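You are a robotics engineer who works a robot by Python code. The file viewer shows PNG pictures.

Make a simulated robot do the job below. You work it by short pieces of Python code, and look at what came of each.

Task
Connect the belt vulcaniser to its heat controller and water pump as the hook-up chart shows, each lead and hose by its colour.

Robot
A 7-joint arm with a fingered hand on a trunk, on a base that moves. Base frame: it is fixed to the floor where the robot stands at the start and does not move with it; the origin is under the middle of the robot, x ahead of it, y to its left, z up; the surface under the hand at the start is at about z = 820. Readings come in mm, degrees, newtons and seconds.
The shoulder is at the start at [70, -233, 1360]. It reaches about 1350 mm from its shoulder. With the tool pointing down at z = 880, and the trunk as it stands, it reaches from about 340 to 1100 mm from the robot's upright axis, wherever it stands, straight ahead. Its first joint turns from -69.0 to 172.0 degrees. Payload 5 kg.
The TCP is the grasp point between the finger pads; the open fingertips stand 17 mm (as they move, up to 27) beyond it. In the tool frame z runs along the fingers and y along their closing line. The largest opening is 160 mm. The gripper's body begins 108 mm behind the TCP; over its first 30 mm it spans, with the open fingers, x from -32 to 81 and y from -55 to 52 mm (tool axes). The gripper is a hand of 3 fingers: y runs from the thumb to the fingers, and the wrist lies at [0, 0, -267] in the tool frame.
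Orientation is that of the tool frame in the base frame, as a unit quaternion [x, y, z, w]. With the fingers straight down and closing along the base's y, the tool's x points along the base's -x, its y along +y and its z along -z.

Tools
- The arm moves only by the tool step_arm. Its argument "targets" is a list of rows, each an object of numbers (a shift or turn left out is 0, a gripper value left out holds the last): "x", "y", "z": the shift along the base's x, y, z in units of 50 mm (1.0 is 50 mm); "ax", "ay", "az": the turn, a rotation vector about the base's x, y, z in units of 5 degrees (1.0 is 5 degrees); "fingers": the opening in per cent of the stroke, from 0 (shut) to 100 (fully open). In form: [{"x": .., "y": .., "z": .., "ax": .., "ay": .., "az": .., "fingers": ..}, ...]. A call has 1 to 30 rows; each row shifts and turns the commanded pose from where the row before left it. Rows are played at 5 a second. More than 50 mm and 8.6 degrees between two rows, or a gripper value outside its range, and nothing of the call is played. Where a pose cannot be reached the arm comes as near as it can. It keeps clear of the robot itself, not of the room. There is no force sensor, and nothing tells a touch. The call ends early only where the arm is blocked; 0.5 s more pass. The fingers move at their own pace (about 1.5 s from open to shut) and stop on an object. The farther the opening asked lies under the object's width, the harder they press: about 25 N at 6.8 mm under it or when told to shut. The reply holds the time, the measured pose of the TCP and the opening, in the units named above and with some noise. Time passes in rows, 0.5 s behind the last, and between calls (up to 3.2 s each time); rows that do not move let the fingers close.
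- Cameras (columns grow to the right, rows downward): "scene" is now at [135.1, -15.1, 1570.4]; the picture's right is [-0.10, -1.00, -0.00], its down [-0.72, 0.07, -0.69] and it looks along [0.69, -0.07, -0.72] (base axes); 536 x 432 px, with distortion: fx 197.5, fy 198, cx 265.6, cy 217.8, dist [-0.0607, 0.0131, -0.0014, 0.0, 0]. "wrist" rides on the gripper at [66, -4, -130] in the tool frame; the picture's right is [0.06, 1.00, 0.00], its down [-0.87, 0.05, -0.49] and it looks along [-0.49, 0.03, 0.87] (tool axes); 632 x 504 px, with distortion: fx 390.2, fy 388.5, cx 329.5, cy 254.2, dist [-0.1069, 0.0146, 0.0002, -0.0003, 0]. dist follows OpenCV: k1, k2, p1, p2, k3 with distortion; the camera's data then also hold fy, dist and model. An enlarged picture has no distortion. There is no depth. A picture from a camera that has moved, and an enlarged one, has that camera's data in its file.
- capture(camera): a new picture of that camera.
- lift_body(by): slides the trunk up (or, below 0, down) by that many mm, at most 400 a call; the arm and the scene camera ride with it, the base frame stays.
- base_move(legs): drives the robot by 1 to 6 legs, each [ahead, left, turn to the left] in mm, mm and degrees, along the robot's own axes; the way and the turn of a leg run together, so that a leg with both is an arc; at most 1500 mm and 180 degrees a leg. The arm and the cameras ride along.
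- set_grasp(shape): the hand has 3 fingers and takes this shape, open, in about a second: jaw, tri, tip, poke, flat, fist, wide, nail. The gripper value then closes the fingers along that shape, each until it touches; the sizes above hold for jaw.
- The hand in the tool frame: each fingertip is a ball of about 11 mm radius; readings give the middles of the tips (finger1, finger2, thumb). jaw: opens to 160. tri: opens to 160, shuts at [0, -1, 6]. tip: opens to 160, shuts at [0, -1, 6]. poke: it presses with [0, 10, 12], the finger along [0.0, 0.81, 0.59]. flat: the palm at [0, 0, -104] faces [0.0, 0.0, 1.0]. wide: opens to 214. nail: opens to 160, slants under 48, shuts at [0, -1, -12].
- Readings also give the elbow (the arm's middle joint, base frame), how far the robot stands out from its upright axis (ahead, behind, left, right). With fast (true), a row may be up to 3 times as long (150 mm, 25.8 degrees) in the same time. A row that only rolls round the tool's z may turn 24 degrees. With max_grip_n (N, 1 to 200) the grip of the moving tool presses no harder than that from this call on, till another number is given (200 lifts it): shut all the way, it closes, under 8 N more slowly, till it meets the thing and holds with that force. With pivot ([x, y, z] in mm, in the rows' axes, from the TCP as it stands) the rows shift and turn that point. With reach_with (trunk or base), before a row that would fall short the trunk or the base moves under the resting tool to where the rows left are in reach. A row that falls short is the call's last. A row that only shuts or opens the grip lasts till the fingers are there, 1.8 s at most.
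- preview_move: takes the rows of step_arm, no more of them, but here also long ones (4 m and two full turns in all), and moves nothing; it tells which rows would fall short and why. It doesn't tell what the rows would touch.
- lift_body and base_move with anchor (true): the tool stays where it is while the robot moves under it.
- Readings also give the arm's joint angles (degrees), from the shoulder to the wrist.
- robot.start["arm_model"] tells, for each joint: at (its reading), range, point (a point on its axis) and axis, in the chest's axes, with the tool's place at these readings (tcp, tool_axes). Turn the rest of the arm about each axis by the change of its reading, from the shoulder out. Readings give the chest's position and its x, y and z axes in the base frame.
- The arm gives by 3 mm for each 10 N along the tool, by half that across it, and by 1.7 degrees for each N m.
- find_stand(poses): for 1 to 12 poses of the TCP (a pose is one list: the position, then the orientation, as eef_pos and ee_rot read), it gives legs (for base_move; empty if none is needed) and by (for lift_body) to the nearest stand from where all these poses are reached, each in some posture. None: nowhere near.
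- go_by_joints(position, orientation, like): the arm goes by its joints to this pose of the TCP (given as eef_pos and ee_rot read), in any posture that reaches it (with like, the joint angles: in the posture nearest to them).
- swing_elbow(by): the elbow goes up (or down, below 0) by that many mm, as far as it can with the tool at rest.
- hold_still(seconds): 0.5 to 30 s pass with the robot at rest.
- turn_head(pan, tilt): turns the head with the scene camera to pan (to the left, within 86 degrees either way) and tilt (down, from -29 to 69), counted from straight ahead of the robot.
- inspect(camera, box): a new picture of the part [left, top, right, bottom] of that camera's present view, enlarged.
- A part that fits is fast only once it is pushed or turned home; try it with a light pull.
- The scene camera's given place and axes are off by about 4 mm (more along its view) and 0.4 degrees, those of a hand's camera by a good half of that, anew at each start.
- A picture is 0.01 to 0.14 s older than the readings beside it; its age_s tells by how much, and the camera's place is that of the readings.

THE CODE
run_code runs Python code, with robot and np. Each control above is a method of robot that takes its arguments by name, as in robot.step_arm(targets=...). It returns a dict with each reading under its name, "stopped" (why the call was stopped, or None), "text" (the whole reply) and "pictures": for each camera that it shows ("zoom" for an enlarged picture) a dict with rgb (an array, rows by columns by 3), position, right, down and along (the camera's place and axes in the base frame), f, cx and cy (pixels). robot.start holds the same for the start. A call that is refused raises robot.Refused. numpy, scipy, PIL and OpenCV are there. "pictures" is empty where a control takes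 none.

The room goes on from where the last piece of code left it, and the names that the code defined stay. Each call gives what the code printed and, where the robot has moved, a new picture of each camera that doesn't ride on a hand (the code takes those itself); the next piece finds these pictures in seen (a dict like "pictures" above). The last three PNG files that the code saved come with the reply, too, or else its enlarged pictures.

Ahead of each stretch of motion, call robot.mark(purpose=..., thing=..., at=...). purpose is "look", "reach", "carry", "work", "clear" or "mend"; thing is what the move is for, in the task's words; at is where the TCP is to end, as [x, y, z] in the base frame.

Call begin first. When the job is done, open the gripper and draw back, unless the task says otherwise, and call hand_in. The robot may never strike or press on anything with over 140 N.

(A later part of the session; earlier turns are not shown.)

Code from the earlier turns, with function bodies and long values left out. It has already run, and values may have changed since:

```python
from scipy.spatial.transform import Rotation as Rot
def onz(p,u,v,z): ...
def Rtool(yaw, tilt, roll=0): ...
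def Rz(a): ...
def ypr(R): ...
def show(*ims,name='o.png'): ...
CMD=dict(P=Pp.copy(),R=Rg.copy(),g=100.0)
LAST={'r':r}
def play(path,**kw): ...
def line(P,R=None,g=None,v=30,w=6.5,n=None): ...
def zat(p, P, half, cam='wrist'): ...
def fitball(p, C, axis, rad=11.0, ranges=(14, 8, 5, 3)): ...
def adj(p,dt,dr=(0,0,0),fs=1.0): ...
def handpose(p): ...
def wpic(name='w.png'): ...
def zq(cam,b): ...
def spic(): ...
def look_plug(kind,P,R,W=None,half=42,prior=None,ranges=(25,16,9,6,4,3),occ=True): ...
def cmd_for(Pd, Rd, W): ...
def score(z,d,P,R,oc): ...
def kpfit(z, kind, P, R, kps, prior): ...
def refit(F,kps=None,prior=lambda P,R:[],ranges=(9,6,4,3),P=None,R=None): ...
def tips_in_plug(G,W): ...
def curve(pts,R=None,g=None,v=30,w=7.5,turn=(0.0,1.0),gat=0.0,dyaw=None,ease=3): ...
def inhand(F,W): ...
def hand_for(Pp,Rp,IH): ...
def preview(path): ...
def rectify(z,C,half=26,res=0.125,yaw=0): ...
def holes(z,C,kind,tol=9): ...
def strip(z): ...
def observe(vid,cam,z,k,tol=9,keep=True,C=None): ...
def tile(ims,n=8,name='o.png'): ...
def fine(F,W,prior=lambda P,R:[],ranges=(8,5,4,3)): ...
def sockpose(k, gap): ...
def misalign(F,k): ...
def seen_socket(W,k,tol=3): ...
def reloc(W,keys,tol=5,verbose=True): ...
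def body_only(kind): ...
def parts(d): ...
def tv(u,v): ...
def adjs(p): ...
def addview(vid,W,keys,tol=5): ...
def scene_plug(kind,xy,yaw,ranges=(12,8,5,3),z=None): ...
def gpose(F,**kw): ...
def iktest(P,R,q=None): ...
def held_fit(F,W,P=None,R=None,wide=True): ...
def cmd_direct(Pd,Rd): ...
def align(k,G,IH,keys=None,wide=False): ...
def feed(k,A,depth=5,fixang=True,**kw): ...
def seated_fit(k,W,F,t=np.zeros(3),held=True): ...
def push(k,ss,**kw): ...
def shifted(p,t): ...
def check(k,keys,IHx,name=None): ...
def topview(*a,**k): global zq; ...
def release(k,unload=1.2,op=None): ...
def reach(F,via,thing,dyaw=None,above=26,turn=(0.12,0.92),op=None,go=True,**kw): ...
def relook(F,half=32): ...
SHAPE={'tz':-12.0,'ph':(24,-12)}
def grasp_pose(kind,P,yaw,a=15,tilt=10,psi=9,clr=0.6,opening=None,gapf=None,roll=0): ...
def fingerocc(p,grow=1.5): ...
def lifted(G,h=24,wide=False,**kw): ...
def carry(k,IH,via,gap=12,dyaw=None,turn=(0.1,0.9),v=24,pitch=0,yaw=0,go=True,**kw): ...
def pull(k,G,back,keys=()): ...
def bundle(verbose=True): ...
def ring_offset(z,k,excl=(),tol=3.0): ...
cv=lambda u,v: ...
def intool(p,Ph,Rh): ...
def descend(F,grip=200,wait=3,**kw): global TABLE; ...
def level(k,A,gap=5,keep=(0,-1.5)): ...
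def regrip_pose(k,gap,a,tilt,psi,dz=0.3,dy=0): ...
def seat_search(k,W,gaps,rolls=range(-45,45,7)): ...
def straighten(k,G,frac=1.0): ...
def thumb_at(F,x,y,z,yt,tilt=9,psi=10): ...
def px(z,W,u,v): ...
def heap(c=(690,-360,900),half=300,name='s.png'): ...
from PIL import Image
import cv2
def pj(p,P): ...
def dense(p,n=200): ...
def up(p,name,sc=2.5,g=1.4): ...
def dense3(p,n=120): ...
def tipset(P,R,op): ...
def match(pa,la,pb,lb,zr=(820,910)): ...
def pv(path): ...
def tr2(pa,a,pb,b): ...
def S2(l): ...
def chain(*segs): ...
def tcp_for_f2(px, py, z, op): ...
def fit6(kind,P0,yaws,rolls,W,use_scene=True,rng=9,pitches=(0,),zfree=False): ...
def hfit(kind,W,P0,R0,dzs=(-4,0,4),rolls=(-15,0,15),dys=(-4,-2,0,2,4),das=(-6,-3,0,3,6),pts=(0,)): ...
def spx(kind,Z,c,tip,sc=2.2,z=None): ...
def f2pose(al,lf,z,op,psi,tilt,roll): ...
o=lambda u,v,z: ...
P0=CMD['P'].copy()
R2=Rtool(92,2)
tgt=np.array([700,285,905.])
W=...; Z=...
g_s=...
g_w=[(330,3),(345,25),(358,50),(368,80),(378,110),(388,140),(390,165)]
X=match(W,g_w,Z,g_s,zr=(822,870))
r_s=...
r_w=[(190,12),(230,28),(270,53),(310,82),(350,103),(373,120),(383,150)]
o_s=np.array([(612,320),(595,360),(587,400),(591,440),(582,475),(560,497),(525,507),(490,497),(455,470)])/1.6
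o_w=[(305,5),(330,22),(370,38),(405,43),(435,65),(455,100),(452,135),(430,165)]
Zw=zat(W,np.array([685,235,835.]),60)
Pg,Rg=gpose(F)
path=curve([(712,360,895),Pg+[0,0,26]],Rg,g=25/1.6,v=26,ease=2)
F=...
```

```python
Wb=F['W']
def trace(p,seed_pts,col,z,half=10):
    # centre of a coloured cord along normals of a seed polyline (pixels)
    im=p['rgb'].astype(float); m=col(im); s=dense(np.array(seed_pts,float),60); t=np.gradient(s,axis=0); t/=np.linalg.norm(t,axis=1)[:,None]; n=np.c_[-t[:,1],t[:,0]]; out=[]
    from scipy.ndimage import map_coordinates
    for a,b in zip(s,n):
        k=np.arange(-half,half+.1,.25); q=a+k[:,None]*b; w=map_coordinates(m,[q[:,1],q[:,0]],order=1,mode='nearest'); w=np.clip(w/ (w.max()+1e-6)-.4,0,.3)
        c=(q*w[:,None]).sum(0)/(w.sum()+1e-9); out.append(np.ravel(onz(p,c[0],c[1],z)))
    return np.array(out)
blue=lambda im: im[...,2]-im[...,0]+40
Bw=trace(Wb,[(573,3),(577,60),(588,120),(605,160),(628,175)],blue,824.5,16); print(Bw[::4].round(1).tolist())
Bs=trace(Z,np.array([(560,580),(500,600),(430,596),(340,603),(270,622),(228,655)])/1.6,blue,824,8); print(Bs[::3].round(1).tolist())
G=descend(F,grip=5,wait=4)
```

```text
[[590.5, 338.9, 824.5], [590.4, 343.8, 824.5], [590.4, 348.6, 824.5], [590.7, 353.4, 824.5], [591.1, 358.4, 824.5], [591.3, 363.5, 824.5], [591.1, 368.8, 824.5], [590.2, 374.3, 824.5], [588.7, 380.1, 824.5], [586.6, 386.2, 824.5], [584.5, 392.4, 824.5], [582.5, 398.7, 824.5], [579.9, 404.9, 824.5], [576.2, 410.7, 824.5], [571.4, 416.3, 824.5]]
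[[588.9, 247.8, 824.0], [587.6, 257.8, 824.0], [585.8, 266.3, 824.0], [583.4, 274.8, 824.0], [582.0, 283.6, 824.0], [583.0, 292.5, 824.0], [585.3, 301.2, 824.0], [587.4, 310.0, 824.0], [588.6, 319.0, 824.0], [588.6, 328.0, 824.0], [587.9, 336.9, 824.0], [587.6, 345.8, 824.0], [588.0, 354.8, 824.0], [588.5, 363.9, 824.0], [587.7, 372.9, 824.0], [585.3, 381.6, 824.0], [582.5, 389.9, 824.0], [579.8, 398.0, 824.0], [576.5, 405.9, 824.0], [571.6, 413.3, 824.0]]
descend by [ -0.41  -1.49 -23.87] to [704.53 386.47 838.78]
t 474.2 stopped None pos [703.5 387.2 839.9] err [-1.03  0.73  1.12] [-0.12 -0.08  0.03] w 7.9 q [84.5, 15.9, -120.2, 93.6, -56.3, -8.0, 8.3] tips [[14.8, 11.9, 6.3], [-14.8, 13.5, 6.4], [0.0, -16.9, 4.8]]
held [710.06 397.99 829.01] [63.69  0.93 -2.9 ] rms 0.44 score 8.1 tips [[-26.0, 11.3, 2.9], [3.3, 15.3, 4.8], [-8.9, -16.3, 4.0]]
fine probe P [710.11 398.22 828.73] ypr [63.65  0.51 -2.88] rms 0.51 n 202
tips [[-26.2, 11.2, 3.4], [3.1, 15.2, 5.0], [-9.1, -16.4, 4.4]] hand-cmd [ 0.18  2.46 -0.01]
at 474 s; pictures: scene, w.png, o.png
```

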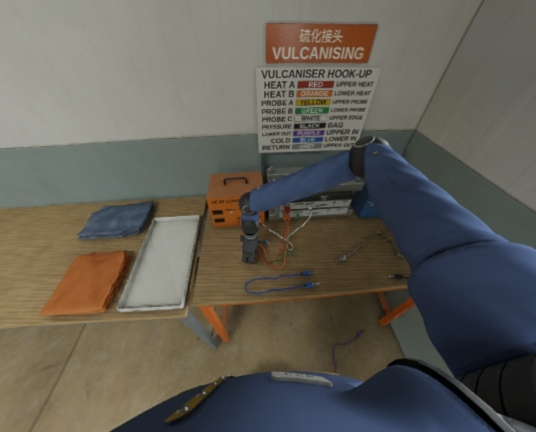

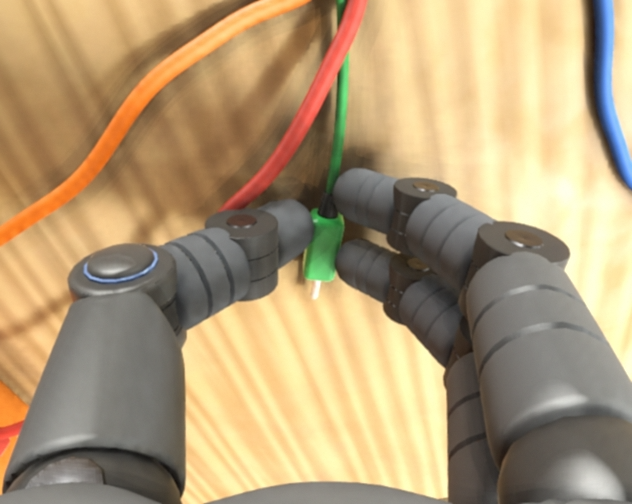

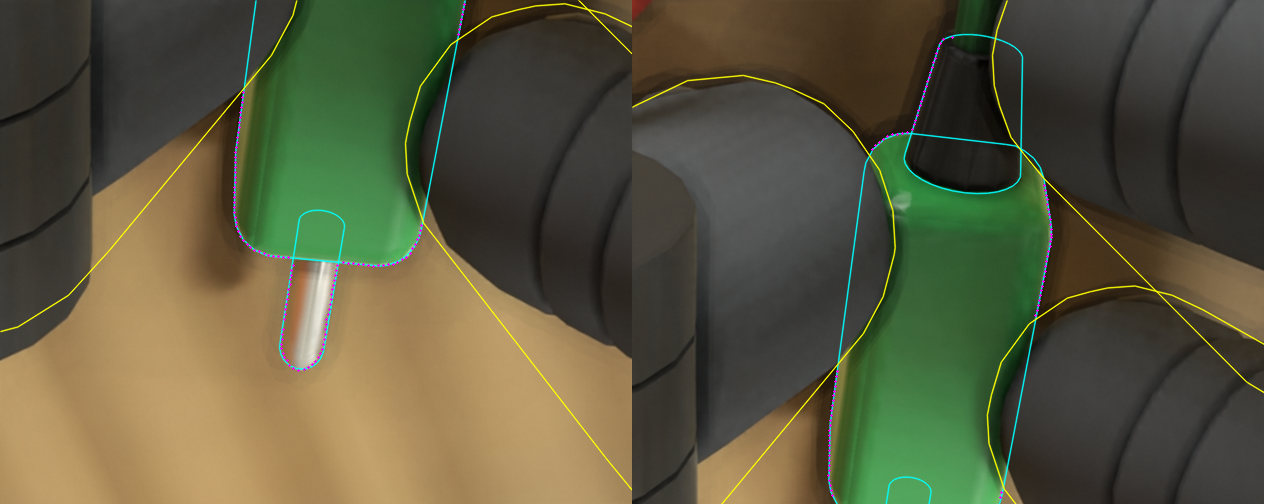

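```python
Pd,Rd=hand_for(np.array([589.,357.,839.5]),Rz(90),G['IH']); Pd=Pd-[0,1.5,0]
P0=CMD['P'].copy()
path=curve([P0+[-6,0,10],(650,385,856),Pd+[10,2,3],Pd],Rd,v=16,ease=2.5); print(len(path),Pd,ypr(Rd@Rtool(0,0).T))
if pv(path):
    robot.mark(purpose='mend',thing='green lead plug, to seat it deeper in the grip',at=(Pd-[0,0,9]).tolist()); play(path,max_grip_n=5)
    W=wpic(); Ph,Rh=handpose(W); G1=held_fit(G,W,Ph+Rh@G['IH'][0],Rh@G['IH'][1]); G1=fine(G1,W); G1.update(W=W,IH=inhand(G1,W)); print(tips_in_plug(G1,W).round(1).tolist(),Ph-CMD['P'])
    Zw=zat(W,G1['P']-[0,0,8],70); up(Zw,'zw.png',1.6,1.0)
```

```text
11 [588.78 344.68 849.47] [94.72 -3.23  2.68]
every row is in reach
t 476.7 stopped None pos [589.1 346.1 848.7] err [ 0.32  1.42 -0.77] [ 0.28  0.12 -0.09] w 7.9 q [87.1, 20.6, -125.4, 108.4, -52.9, -10.4, -10.8] tips [[14.7, 11.6, 6.7], [-14.8, 13.5, 6.4], [0.0, -16.9, 4.8]]
held [590.16 358.15 838.5 ] [88.36 -4.03 -3.12] rms 0.72 score 7.9 tips [[-26.5, 10.3, 5.5], [2.6, 15.4, 5.9], [-8.8, -16.5, 4.2]]
fine probe P [590.13 358.23 838.47] ypr [88.22 -4.18 -3.56] rms 0.69 n 204
[[-26.6, 10.2, 5.7], [2.5, 15.3, 6.1], [-8.8, -16.5, 4.2]] [ 0.73  2.17 -0.89]
at 477 s; pictures: scene, w.png, zw.png
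```

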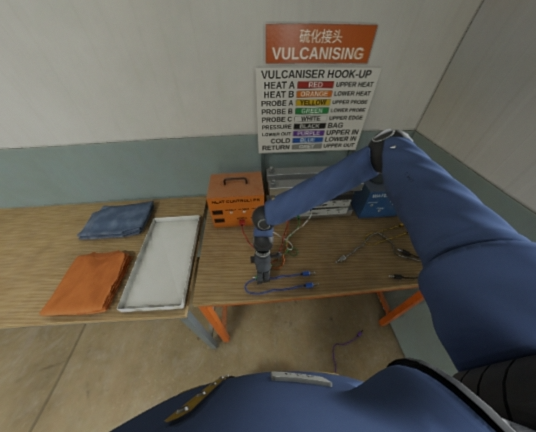

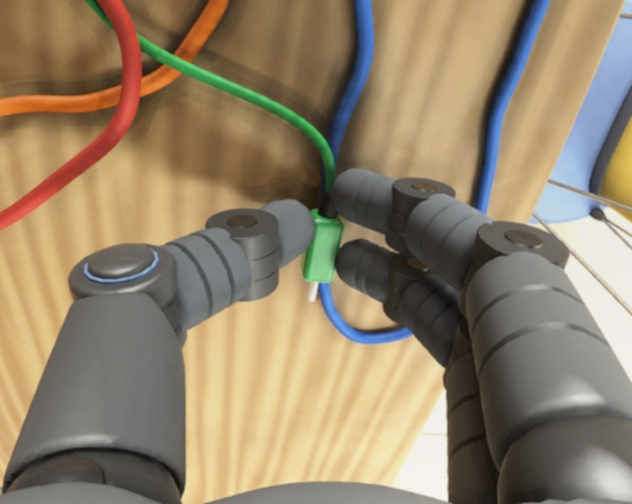

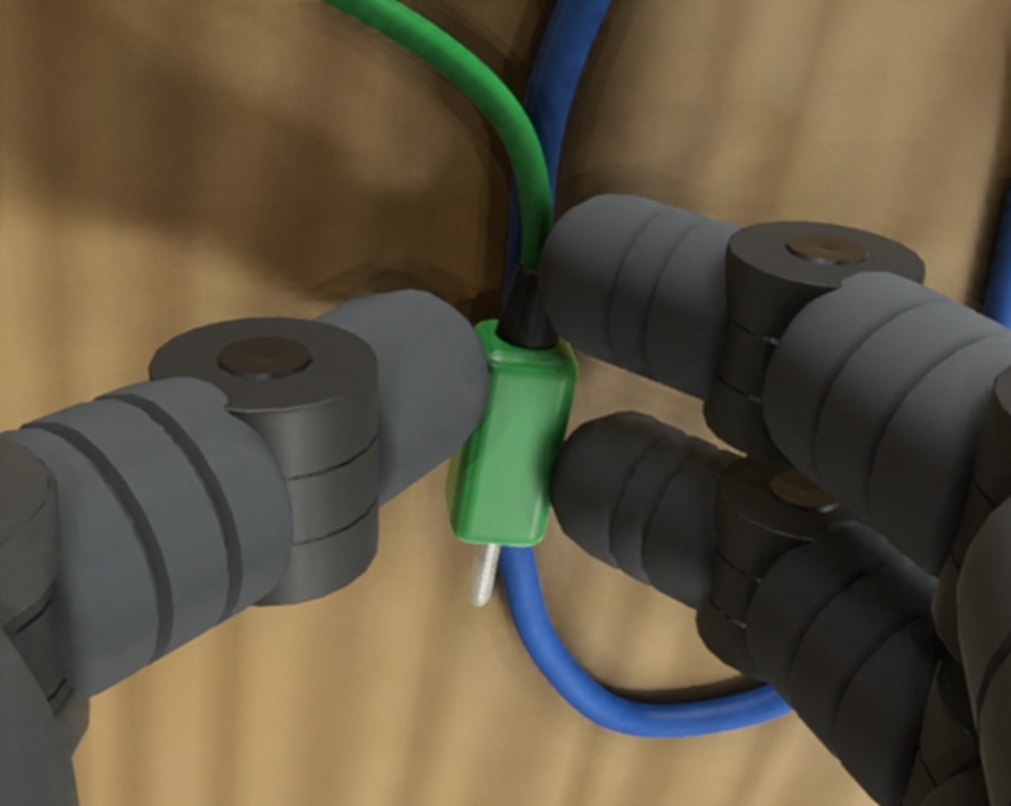

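```python
print([np.ravel(onz(Zw,u/1.6,v/1.6,824.5)).round(1).tolist() for u,v in ((516,560),(522,600),(533,150),(550,80))])
tw=np.array(LAST['r']['fingertips'])@Rh.T+Ph; print(tw.round(1))
bl=np.ravel(onz(Zw,516/1.6,560/1.6,824.5))[0]*.5+np.ravel(onz(Zw,533/1.6,150/1.6,824.5))[0]*.5; dx=np.clip(bl+0.8-G1['P'][0],-2,2); print(dx)
dz=834.3-tw[1:,2].mean(); P0=CMD['P'].copy(); R1=CMD['R']@Rot.from_euler('y',-2,degrees=True).as_matrix(); print(ypr(R1@Rtool(0,0).T),dz)
play([(P0+[dx,0,dz*s],R1,None) for s in (.3,.55,.8,1,1)],max_grip_n=3)
W=wpic(); Ph,Rh=handpose(W); G2=held_fit(G1,W,np.r_[G1['P'][:2]+[dx,0],835],Rz(89)); G2=fine(G2,W); G2.update(W=W,IH=inhand(G2,W)); print(tips_in_plug(G2,W).round(1).tolist(),Ph-CMD['P']); show(G2['im'])
```

```text
[[584.1, 390.4, 824.5], [582.0, 398.7, 824.5], [591.3, 322.6, 824.5], [590.5, 313.2, 824.5]]
[[578.8 331.6 841.5]
 [574.6 360.8 843.8]
 [606.1 348.5 843. ]]
-1.601268156636479
[94.62 -5.22  2.68] -9.069588201718375
t 478.0 stopped None pos [586.7 345.5 841.1] err [-0.48  0.82  0.7 ] [ 0.33 -0.21  0.19] w 6.8 q [86.1, 22.0, -125.3, 108.4, -50.7, -11.1, -12.9] tips [[14.7, 11.6, 6.7], [-14.3, 15.0, 7.8], [0.2, -15.4, 5.0]]
held [588.   357.87 831.08] [89.01 -5.36 -6.71] rms 0.58 score 8.6 tips [[-26.1, 9.7, 5.6], [2.4, 16.0, 5.5], [-9.0, -15.7, 3.0]]
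fine probe P [587.96 358.16 830.75] ypr [89.   -5.52 -6.83] rms 0.6 n 204
[[-26.3, 9.6, 6.0], [2.2, 15.9, 5.9], [-9.2, -15.8, 3.3]] [0.77 1.95 0.25]
at 478 s; pictures: scene, w.png, o.png
```

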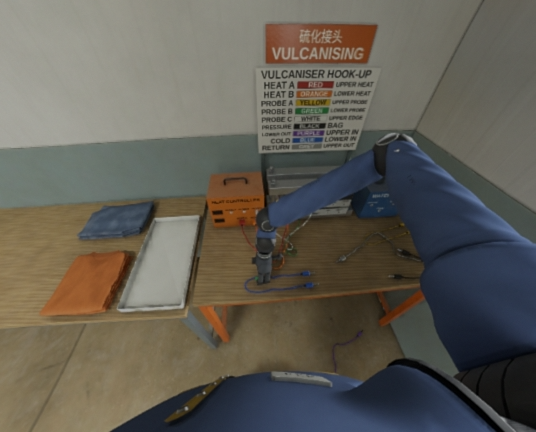

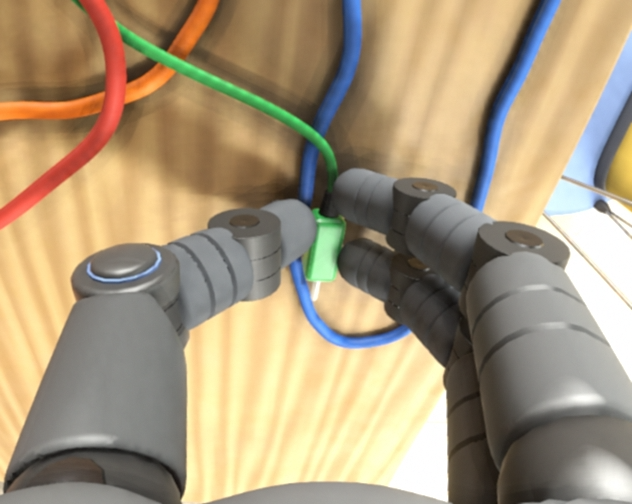

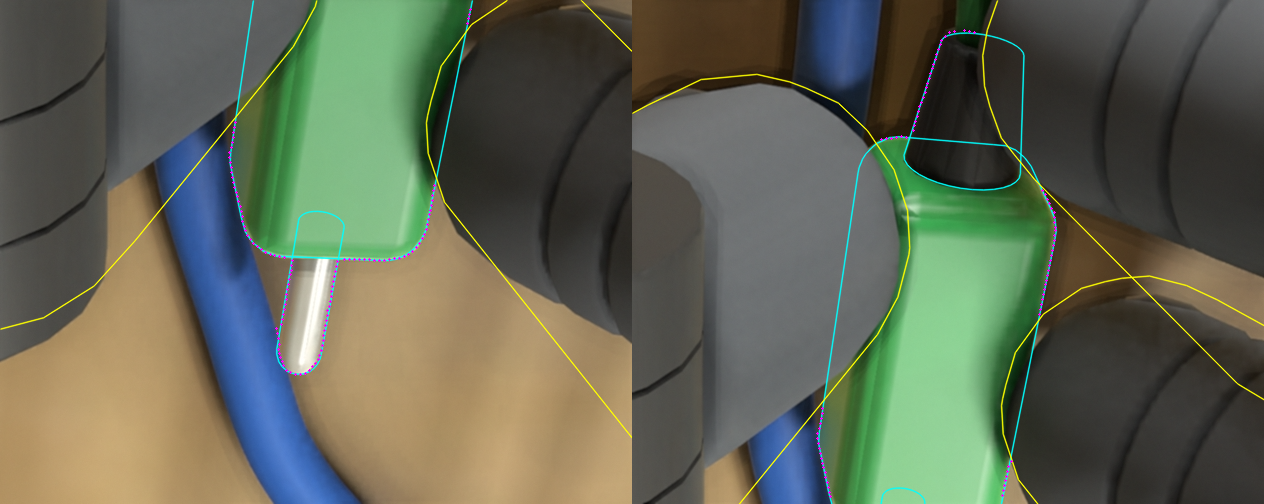

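```python
IHx=G2['IH']; Rh1=Rtool(148+5.5,3.5,0.5); X=np.array([590.5,350,838.5])+Rz(148)@[5.5,0,0]; Pd=X-Rh1@IHx[0]-[0.8,2,0]
P0=CMD['P'].copy(); print(Pd-P0)
path=[(P0+[0,0,4],CMD['R'],None)]+chain(([P0+[0,0,4]],None,dict(v=50)),([P0+[0,0,9],Pd],Rh1,dict(v=10,w=8.3,turn=(0.1,1),ease=1.5)))[2:]
if pv(path):
    play(path,max_grip_n=4)
    W=wpic(); Ph,Rh=handpose(W); G1=held_fit(G2,W,Ph+Rh@IHx[0],Rh@IHx[1]); G1=fine(G1,W); G1.update(W=W,IH=inhand(G1,W)); print(tips_in_plug(G1,W).round(1).tolist(),Ph-CMD['P'])
    Zw=zat(W,G1['P']-[0,0,8],70); up(Zw,'zw.png',1.6,1.0)
```

```text
[7.23 0.1  8.38]
every row is in reach
t 480.7 stopped None pos [593.  344.3 848.9] err [-1.41 -0.48  0.13] [ 0.2   0.22 -0.09] w 0.1 q [87.5, 18.9, -126.1, 106.9, -54.0, -8.9, -68.8] tips [[14.6, 6.8, 5.3], [-14.3, 7.8, 7.4], [0.7, -9.7, 4.8]]
held [588.44 356.67 834.1 ] [135.36  -5.65  -2.02] rms 1.12 score 6.9 tips [[-27.1, 4.9, 11.1], [-0.0, 14.9, 8.6], [-8.8, -6.5, 10.2]]
fine probe P [592.79 353.46 840.16] ypr [134.84  -7.12  14.63] rms 0.98 n 57
[[-22.3, 6.9, 3.3], [4.6, 15.8, -2.7], [-3.9, -4.2, 5.2]] [ 0.64  0.89 -0.3 ]
at 481 s; pictures: scene, w.png, zw.png
```

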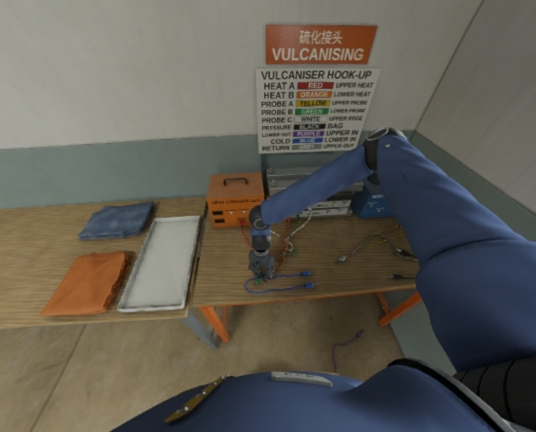

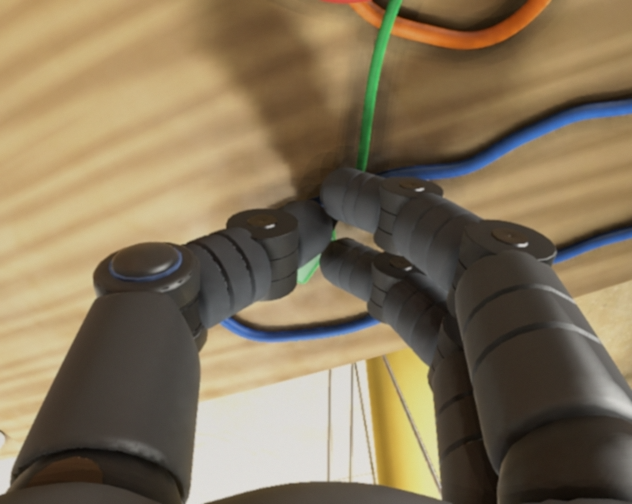

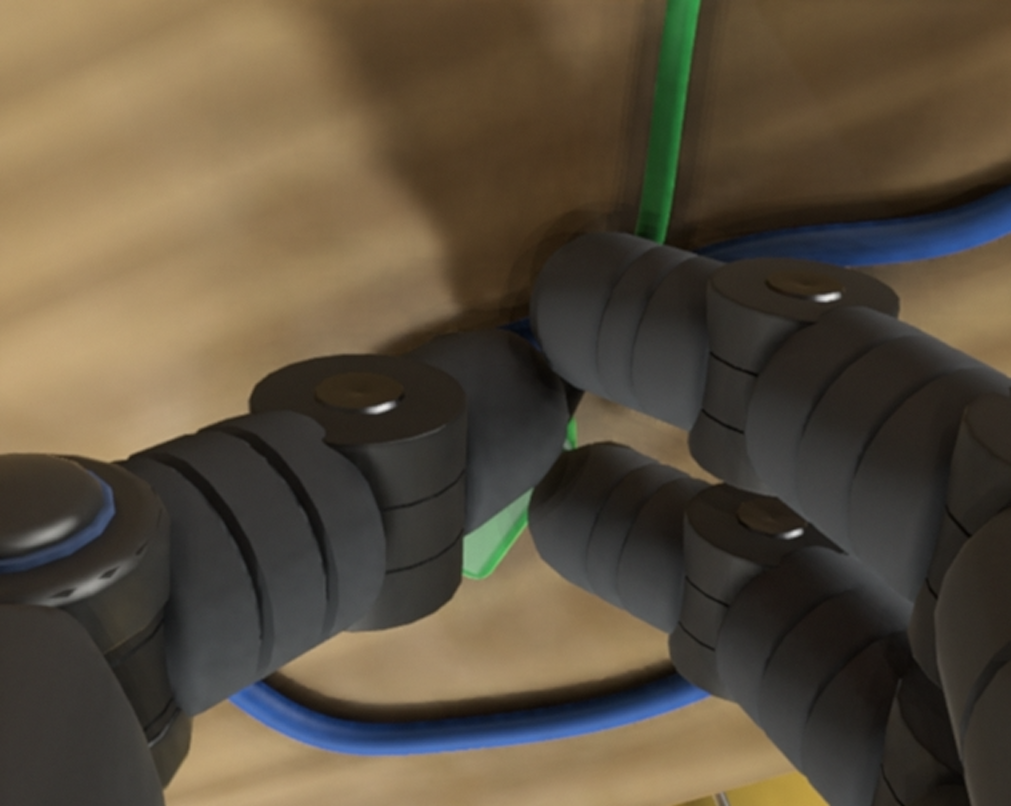

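```python
P0=CMD['P'].copy(); R1=Rtool(140,2)
play([(P0+[-1,2,6],Rtool(147,3),26/1.6),(P0+[-3,6,12],R1,None)],max_grip_n=200)
W=wpic(); Zw=zat(W,np.array([585,365,828.]),50); up(Zw,'zw.png',1.6,1.1); Z=heap((590,360,828),60)
```

```text
t 481.6 stopped None pos [590.9 351.9 859.7] err [-0.51  1.12 -1.07] [ 0.21  0.24 -0.24] w 23.8 q [86.9, 19.6, -123.7, 108.8, -56.2, -11.8, -54.0] tips [[15.4, 23.2, 6.7], [-14.6, 22.7, 6.7], [0.5, -25.4, 5.5]]
at 482 s; pictures: scene, w.png, zw.png, s.png
```

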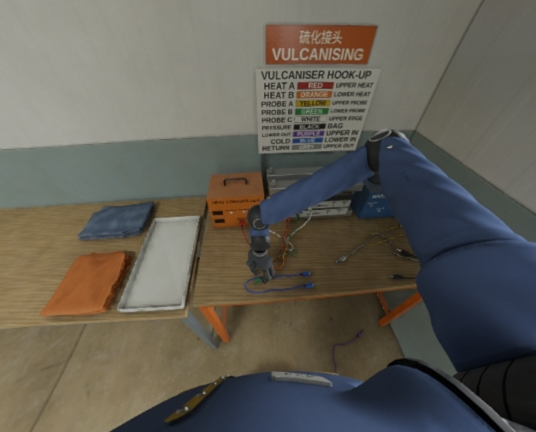

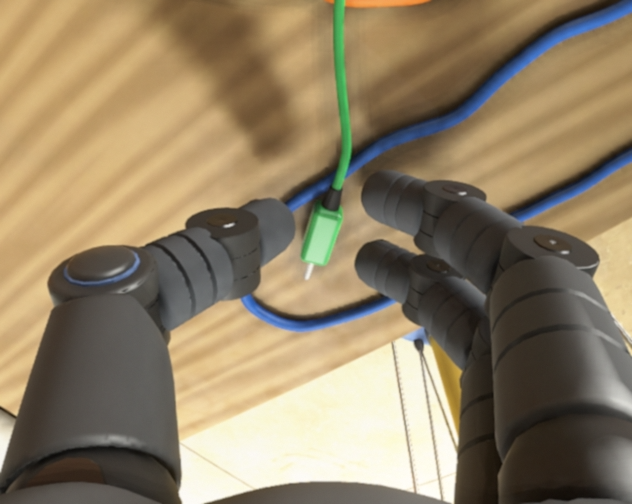

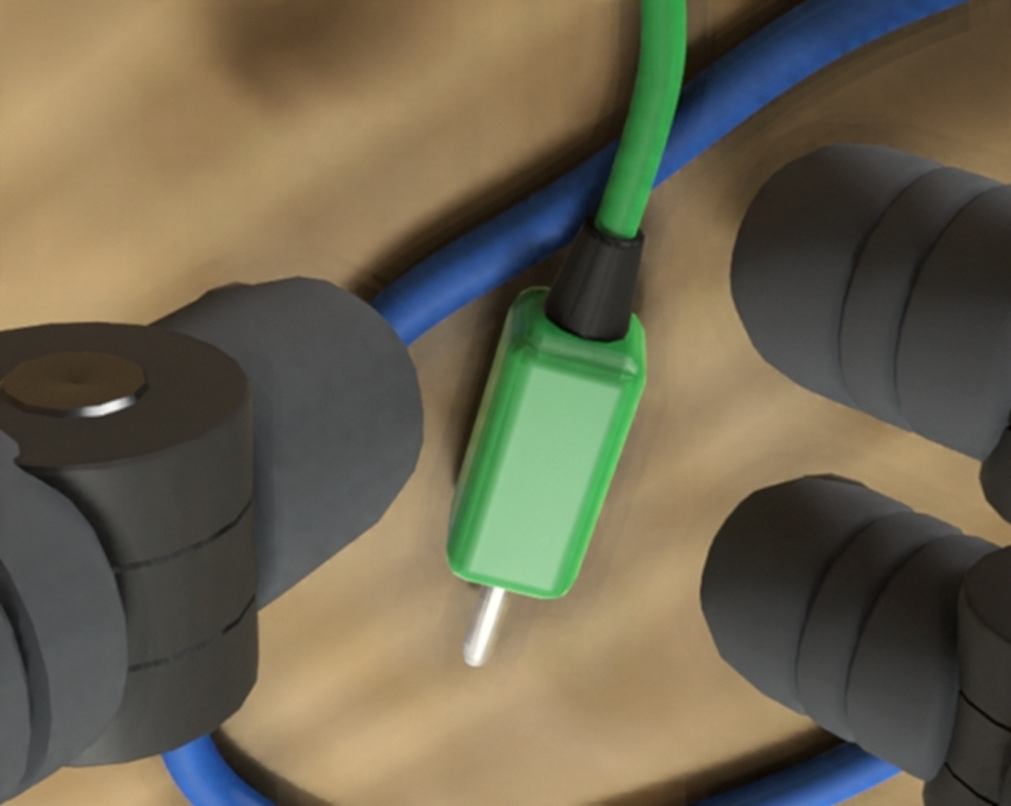

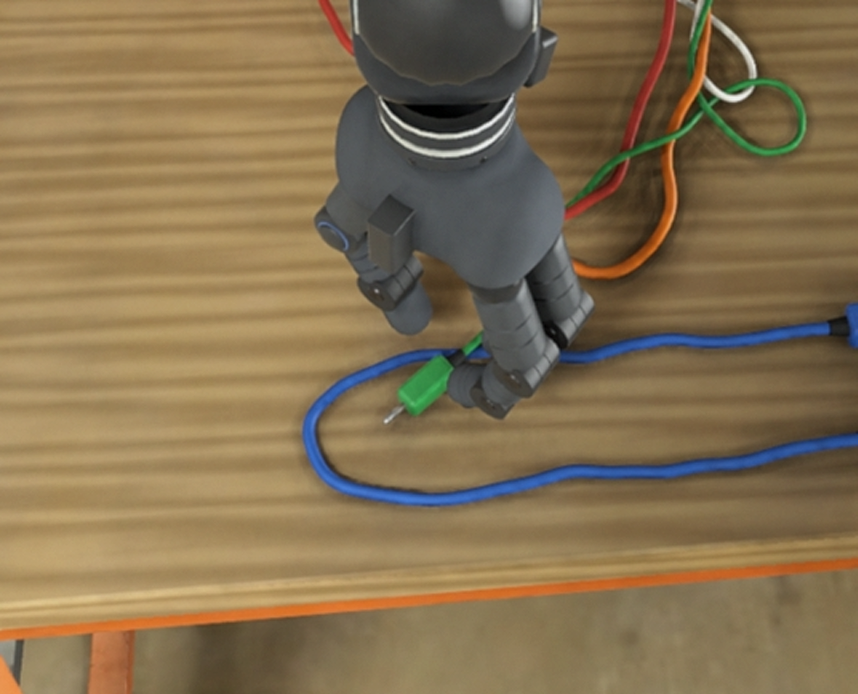

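```python
P0=tr2(Zw,(545/1.6,455/1.6),Z,(425/1.6,384/1.6)); print(P0)
F=fit6('probe',np.r_[P0[:2],829],[122,128,134],[0],W,use_scene=True,rng=3,pitches=(0,5,10))
F=fine(F,W); F['W']=W; show(F['im']); print(handpose(W)[0]-CMD['P'])
Rp=Rz(ypr(F['R'])[0])
for u,v in ((400,312),(480,258),(560,205),(700,105),(790,40),(900,0)): print(((np.ravel(onz(Zw,u/1.6,v/1.6,824.5))-F['P'])@Rp).round(1))
```

```text
[578.66 364.9  828.42]
fit6 [579.87 364.57 828.68] [127.21   1.85  -0.43] rms 0.7 score 8.6
fine probe P [579.99 364.47 829.18] ypr [127.23   2.64   0.15] rms 0.54 n 368
[-0.58  1.51 -0.57]
[ -8.2 -17.1  -4.7]
[-16.  -10.9  -4.7]
[-23.4  -4.9  -4.7]
[-36.6   5.   -4.7]
[-44.7  11.   -4.7]
[-50.9  19.3  -4.7]
at 482 s; pictures: o.png
```

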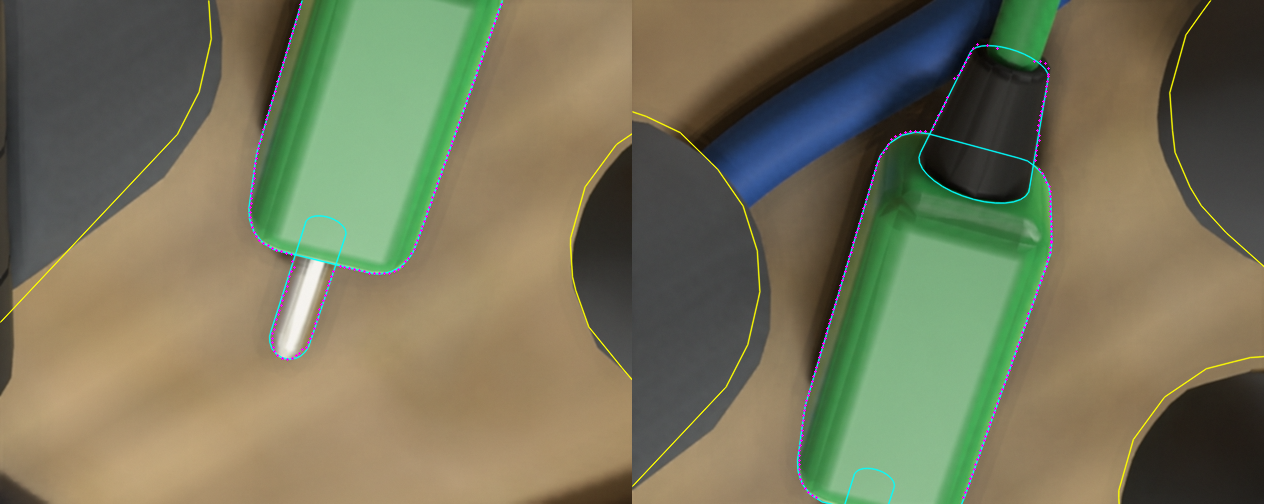

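```python
names=['W3','W4','W5','W6','W7','W8','W8b','W9','Ga','Gb','Gc','Gd','Ge','A2','Gx','F2','FW1','FW2','C','A']
ims=[]
for n in names:
    v=globals()[n]; p=v if 'rgb' in v else v.get('W')
    if p is None: continue
    im=cv2.resize(p['rgb'],(316,252)).copy(); cv2.putText(im,n,(4,20),0,0.7,(255,0,0),2); ims.append(im)
while len(ims)%5: ims.append(np.zeros_like(ims[0]))
Image.fromarray(np.vstack([np.hstack(ims[i:i+5]) for i in range(0,len(ims),5)])).save('old.png')
S=spic(); z1=zat(S,CMD['P'],30,'scene'); u,v=pj(adjs(z1),CMD['P']); im=np.clip(cv2.resize(z1['rgb'],None,fx=6,fy=6,interpolation=cv2.INTER_CUBIC)*1.8,0,255).astype(np.uint8); u=int(u*6); v=int(v*6); Image.fromarray(im[v-450:v+350,u-450:u+550]).save('z1.png')
```

```text
at 482 s; pictures: old.png, z1.png
```

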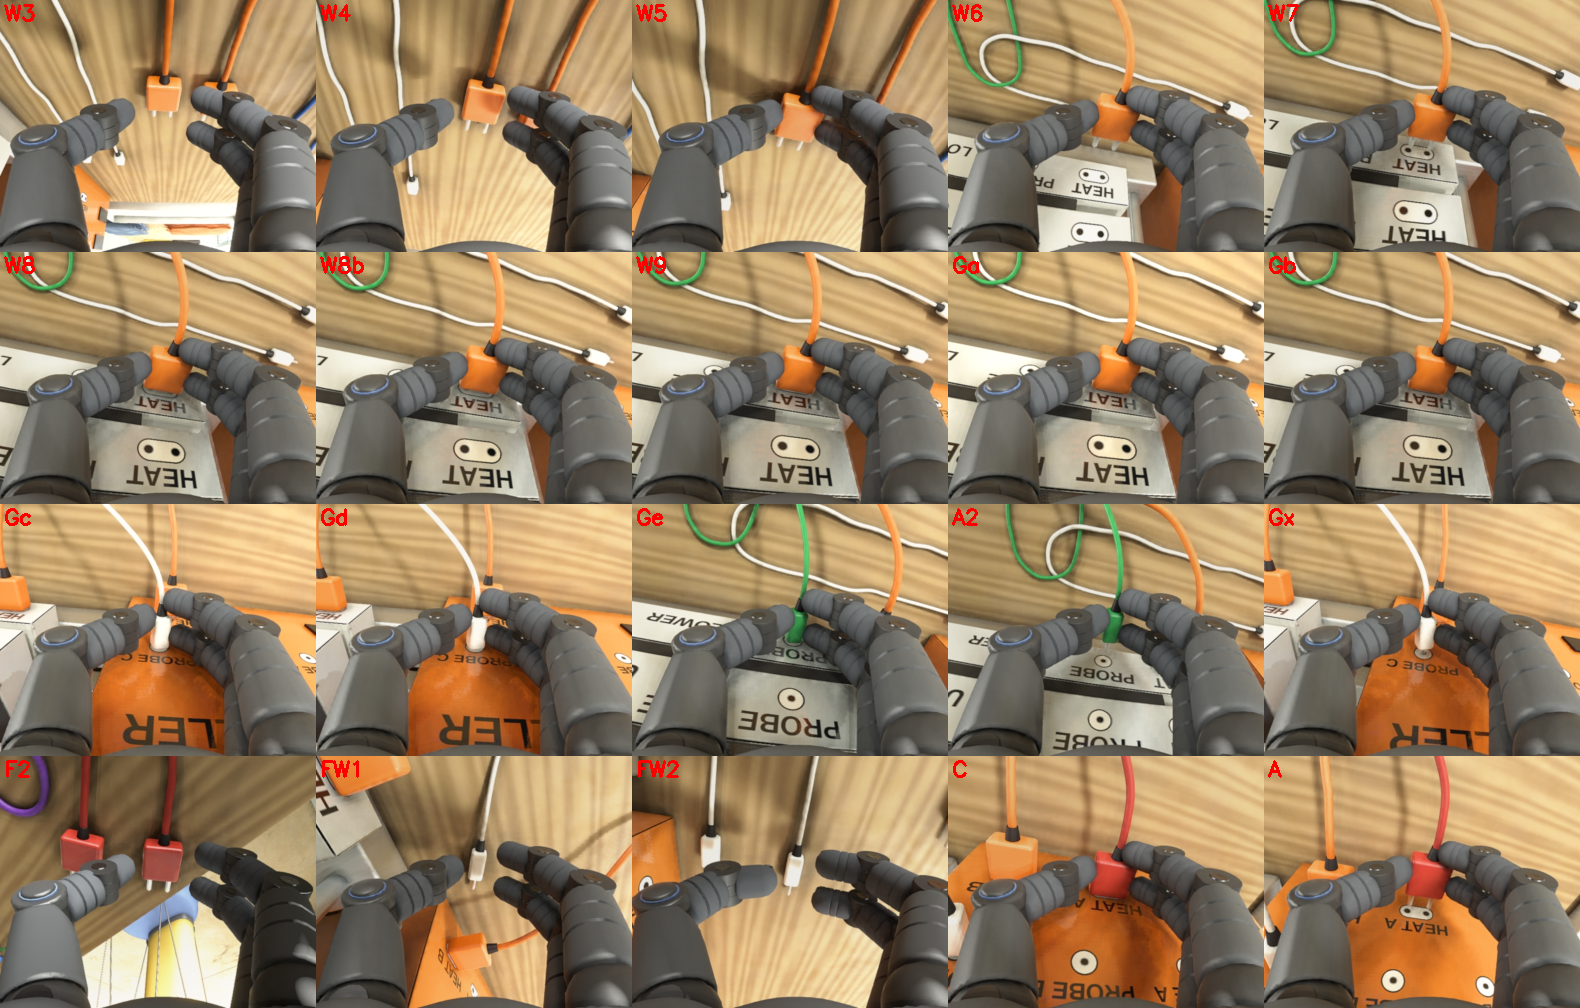

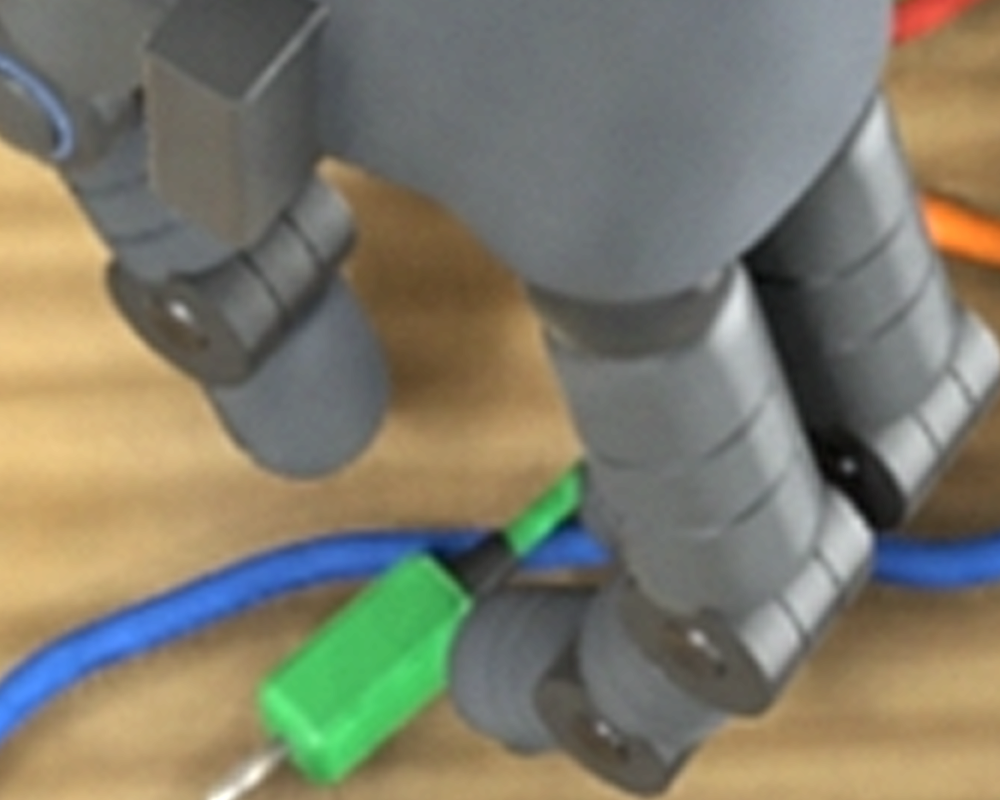

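```python
robot.mark(purpose='mend',thing='green lead plug',at=[585,358,820])
r=robot.set_grasp(shape='nail'); LAST['r']=r; SHAPE['tz']=-12.0; CMD['g']=100
Pg,Rg=gpose(F,tilt=1,psi=6,a=11); print(Pg,CMD['P'])
path=line(Pg+[0,0,22],Rg,g=25/1.6,n=6)
path=[(CMD['P'],CMD['R'],25/1.6)]*3+path
play(path)
W=wpic(); Zw=zat(W,F['P'],50); up(Zw,'zw.png',1.6,1.1)
S=spic(); z1=zat(S,F['P'],30,'scene'); u,v=pj(adjs(z1),F['P']+[0,0,15]); im=np.clip(cv2.resize(z1['rgb'],None,fx=6,fy=6,interpolation=cv2.INTER_CUBIC)*1.8,0,255).astype(np.uint8); u=int(u*6); v=int(v*6); Image.fromarray(im[v-450:v+350,u-450:u+550]).save('z1.png')
```

```text
[585.77 357.54 818.26] [591.41 350.78 860.77]
t 486.9 stopped None pos [586.4 358.9 840.5] err [0.63 1.36 0.24] [ 0.52 -0.1   0.25] w 24.2 q [85.2, 18.6, -124.0, 108.1, -55.9, -14.3, -47.2] tips [[14.4, 22.7, -10.4], [-15.2, 22.1, -11.3], [0.4, -24.8, -13.0]]
at 487 s; pictures: scene, w.png, zw.png, z1.png
```

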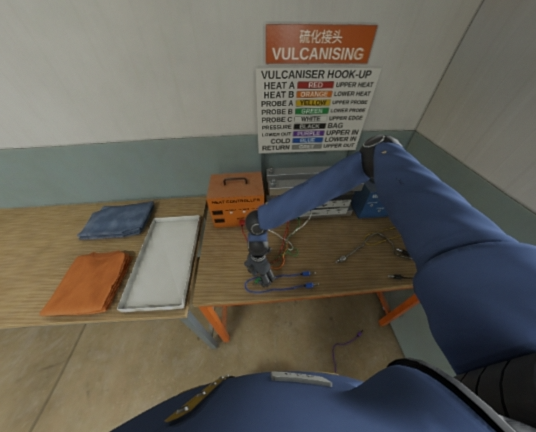

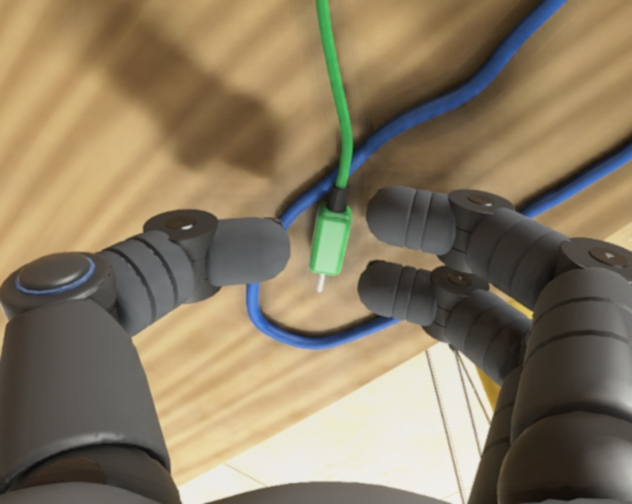

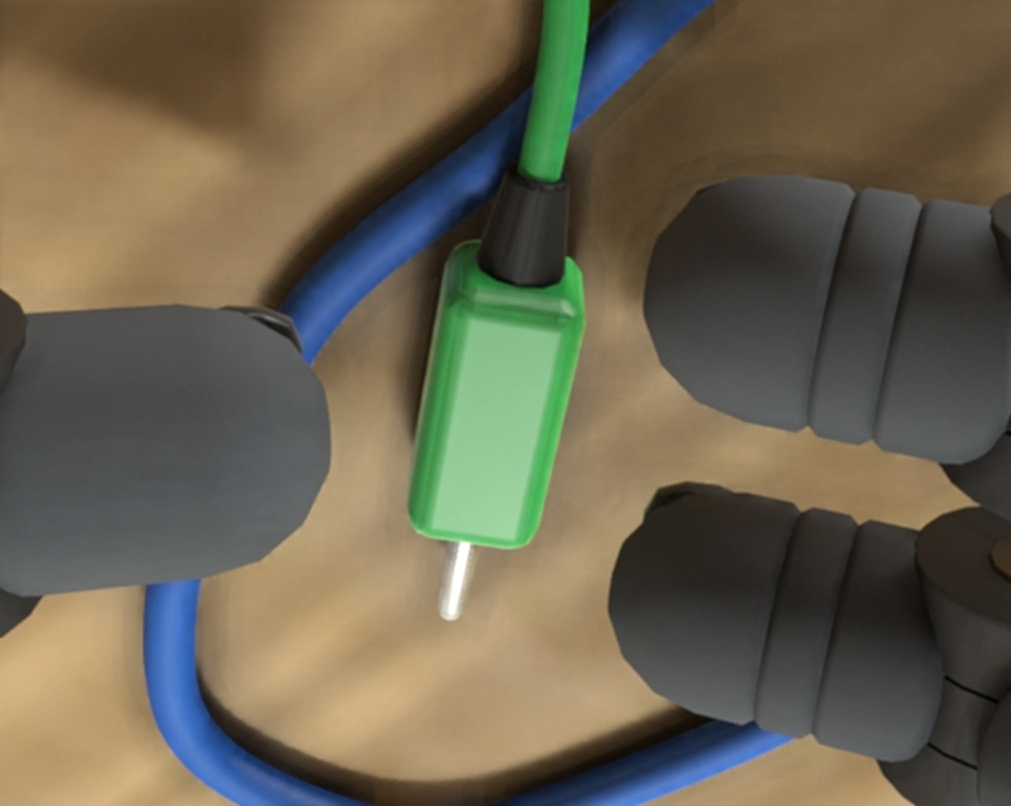

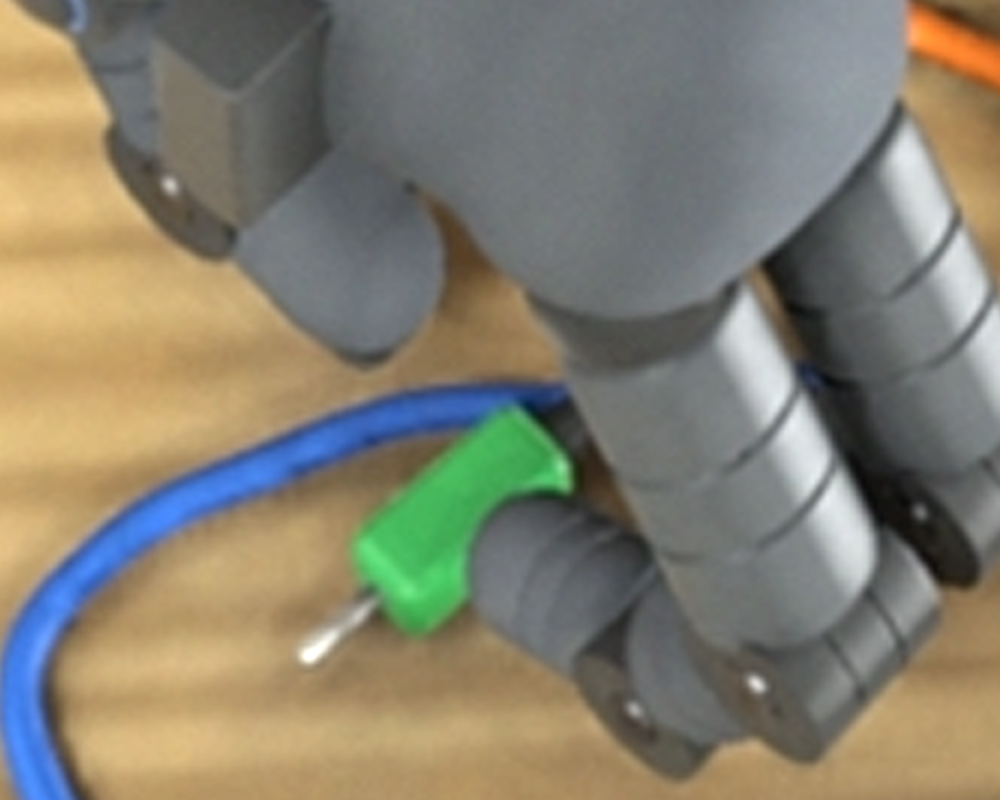

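```python
Rp=Rz(ypr(F['R'])[0]); C=F['P']+Rp@[-30,0,0]; off=handpose(W)[0]-CMD['P']; print(off)
def thpose(th,x,y,h,psi=6,tilt=1):
    R_=Rz(th)@Rp; X=C+R_@[x+30,y,0]; X[2]=821+h; R=R_@Rtool(psi,tilt); return X-R@[0,-25,-13]-off,R
seq=[(0,-4,-20,27),(3,-3,-15,22),(10,-3,-14.5,21.5),(18,-3,-14.5,21.5),(26,-3,-14.5,21.5),(32,-4,-15,21.5),(34,-6,-18,21)]
path=[thpose(*s)+(None,) for s in seq]; print([(p[0]-CMD['P']).round(1).tolist() for p in path])
if pv(path):
    play(path); W=wpic(); R0=Rz(32)@Rp; F2=fit6('probe',C+R0@[30,0,0],[140,146,152,158,164],[0],W,use_scene=False,rng=6,pitches=(3,)); F2=fine(F2,W); F2['W']=W
    print(tips_in_plug(F2,W).round(1).tolist()); Zw=zat(W,F2['P'],50); up(Zw,'zw.png',1.6,1.1)
```

```text
[ 1.17  2.77 -0.88]
[[-7.0, -3.9, -4.4], [-12.2, -7.3, -9.4], [-13.9, -10.6, -9.9], [-14.9, -14.2, -9.9], [-15.5, -17.9, -9.9], [-14.4, -20.6, -9.9], [-11.5, -19.3, -10.4]]
every row is in reach
t 488.7 stopped None pos [573.7 338.9 830.4] err [-0.59  0.65  0.52] [0.36 0.11 0.02] w 24.3 q [85.2, 19.4, -126.1, 109.0, -54.6, -14.9, -81.4] tips [[14.4, 22.7, -10.4], [-15.2, 22.1, -11.3], [-0.8, -23.0, -13.9]]
fit6 [579.7  363.65 831.48] [127.97 -20.24   8.58] rms 0.89 score 4.9
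fine probe P [577.84 364.98 824.84] ypr [126.69 -16.64   8.73] rms 0.98 n 113
[[-37.9, 28.8, 22.6], [-15.6, 46.6, 14.7], [2.8, 3.1, 18.6]]
at 489 s; pictures: scene, w.png, o.png, zw.png
```

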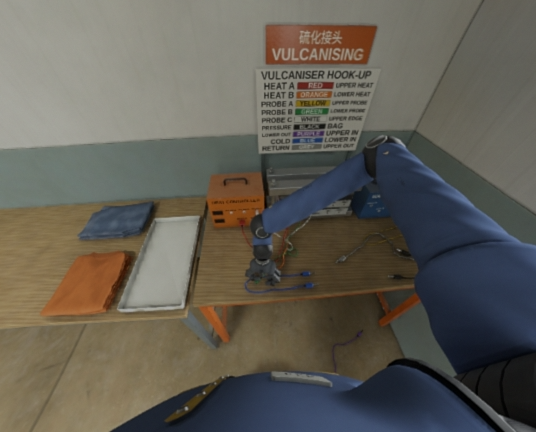

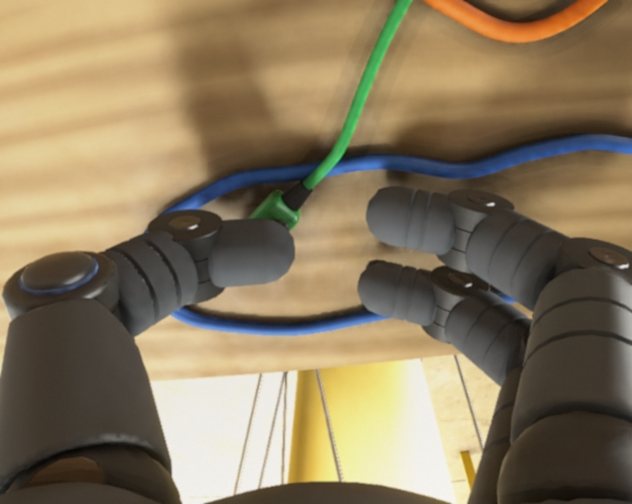

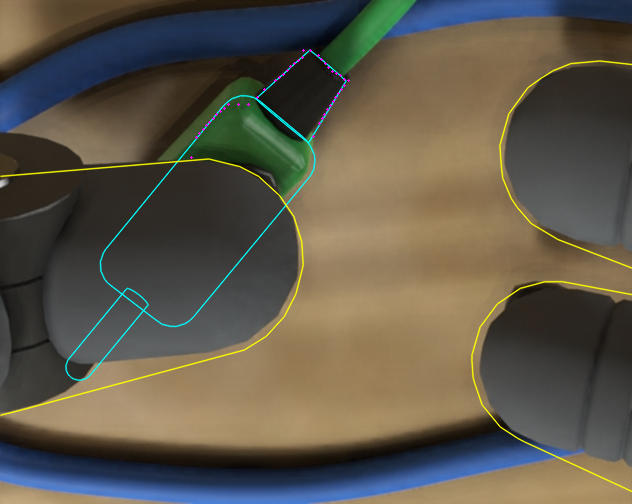

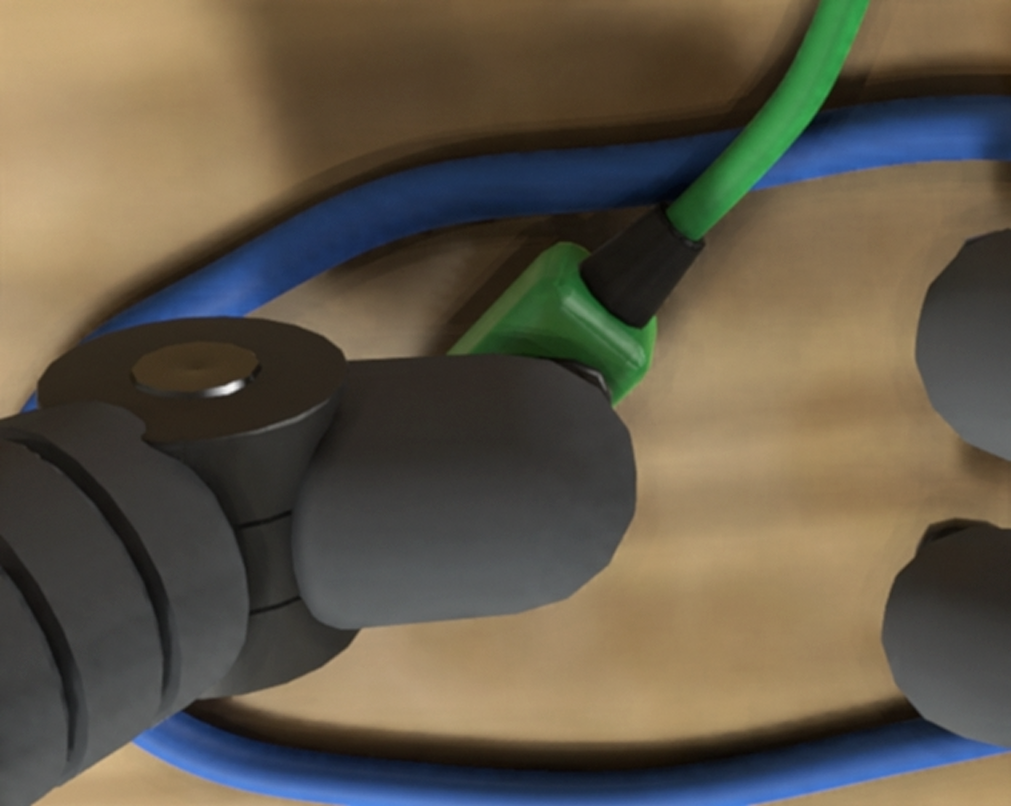

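```python
Zb=adjs(zat(spic(),F['P'],30,'scene'))
for u,v in ((560,180),(430,190),(330,235),(240,290),(120,325),(40,405),(160,735),(300,790)): print(((np.ravel(onz(Zw,u/1.6,v/1.6,824.5))-F['P'])@Rp).round(1))
print('scene');
for u,v in ((440,355),(400,360),(360,378),(325,402),(310,435),(322,472),(360,492),(430,499)): print(((np.ravel(onz(Z,u/1.6,v/1.6,824))-F['P']+[1.3,0,0])@Rp).round(1))
Ph,Rh=handpose(W); print(((np.array(LAST['r']['fingertips'])@Rh.T+Ph-F['P'])@Rp).round(1), Ph-CMD['P'])
print(((np.ravel(onz(Zw,685/1.6,225/1.6,830.3))-F['P'])@Rp).round(1), ((np.ravel(onz(Zw,612/1.6,300/1.6,830))-F['P'])@Rp).round(1))
```

```text
[-19.5 -10.7  -4.7]
[-10.3 -18.8  -4.7]
[ -0.1 -23.   -4.7]
[ 10.6 -26.   -4.7]
[ 21.9 -32.5  -4.7]
[ 35.3 -33.6  -4.7]
[63.8 -1.5 -4.7]
[59.4 14.9 -4.7]
scene
[-17.3  -8.3  -5.2]
[ -0.4 -20.4  -5.2]
[ 21.  -26.9  -5.2]
[ 42.3 -29.1  -5.2]
[ 58.8 -20.7  -5.2]
[66.4 -1.8 -5.2]
[59.2 18.7 -5.2]
[36.5 44.7 -5.2]
[[-42.   26.8  10.4]
 [-19.   45.4  11.9]
 [ -1.    1.6  14.5]] [ 0.49  1.96 -0.24]
[-26.2  -0.5   1.1] [-15.9  -0.4   0.8]
at 489 s; pictures: 1158_zoom.png
```

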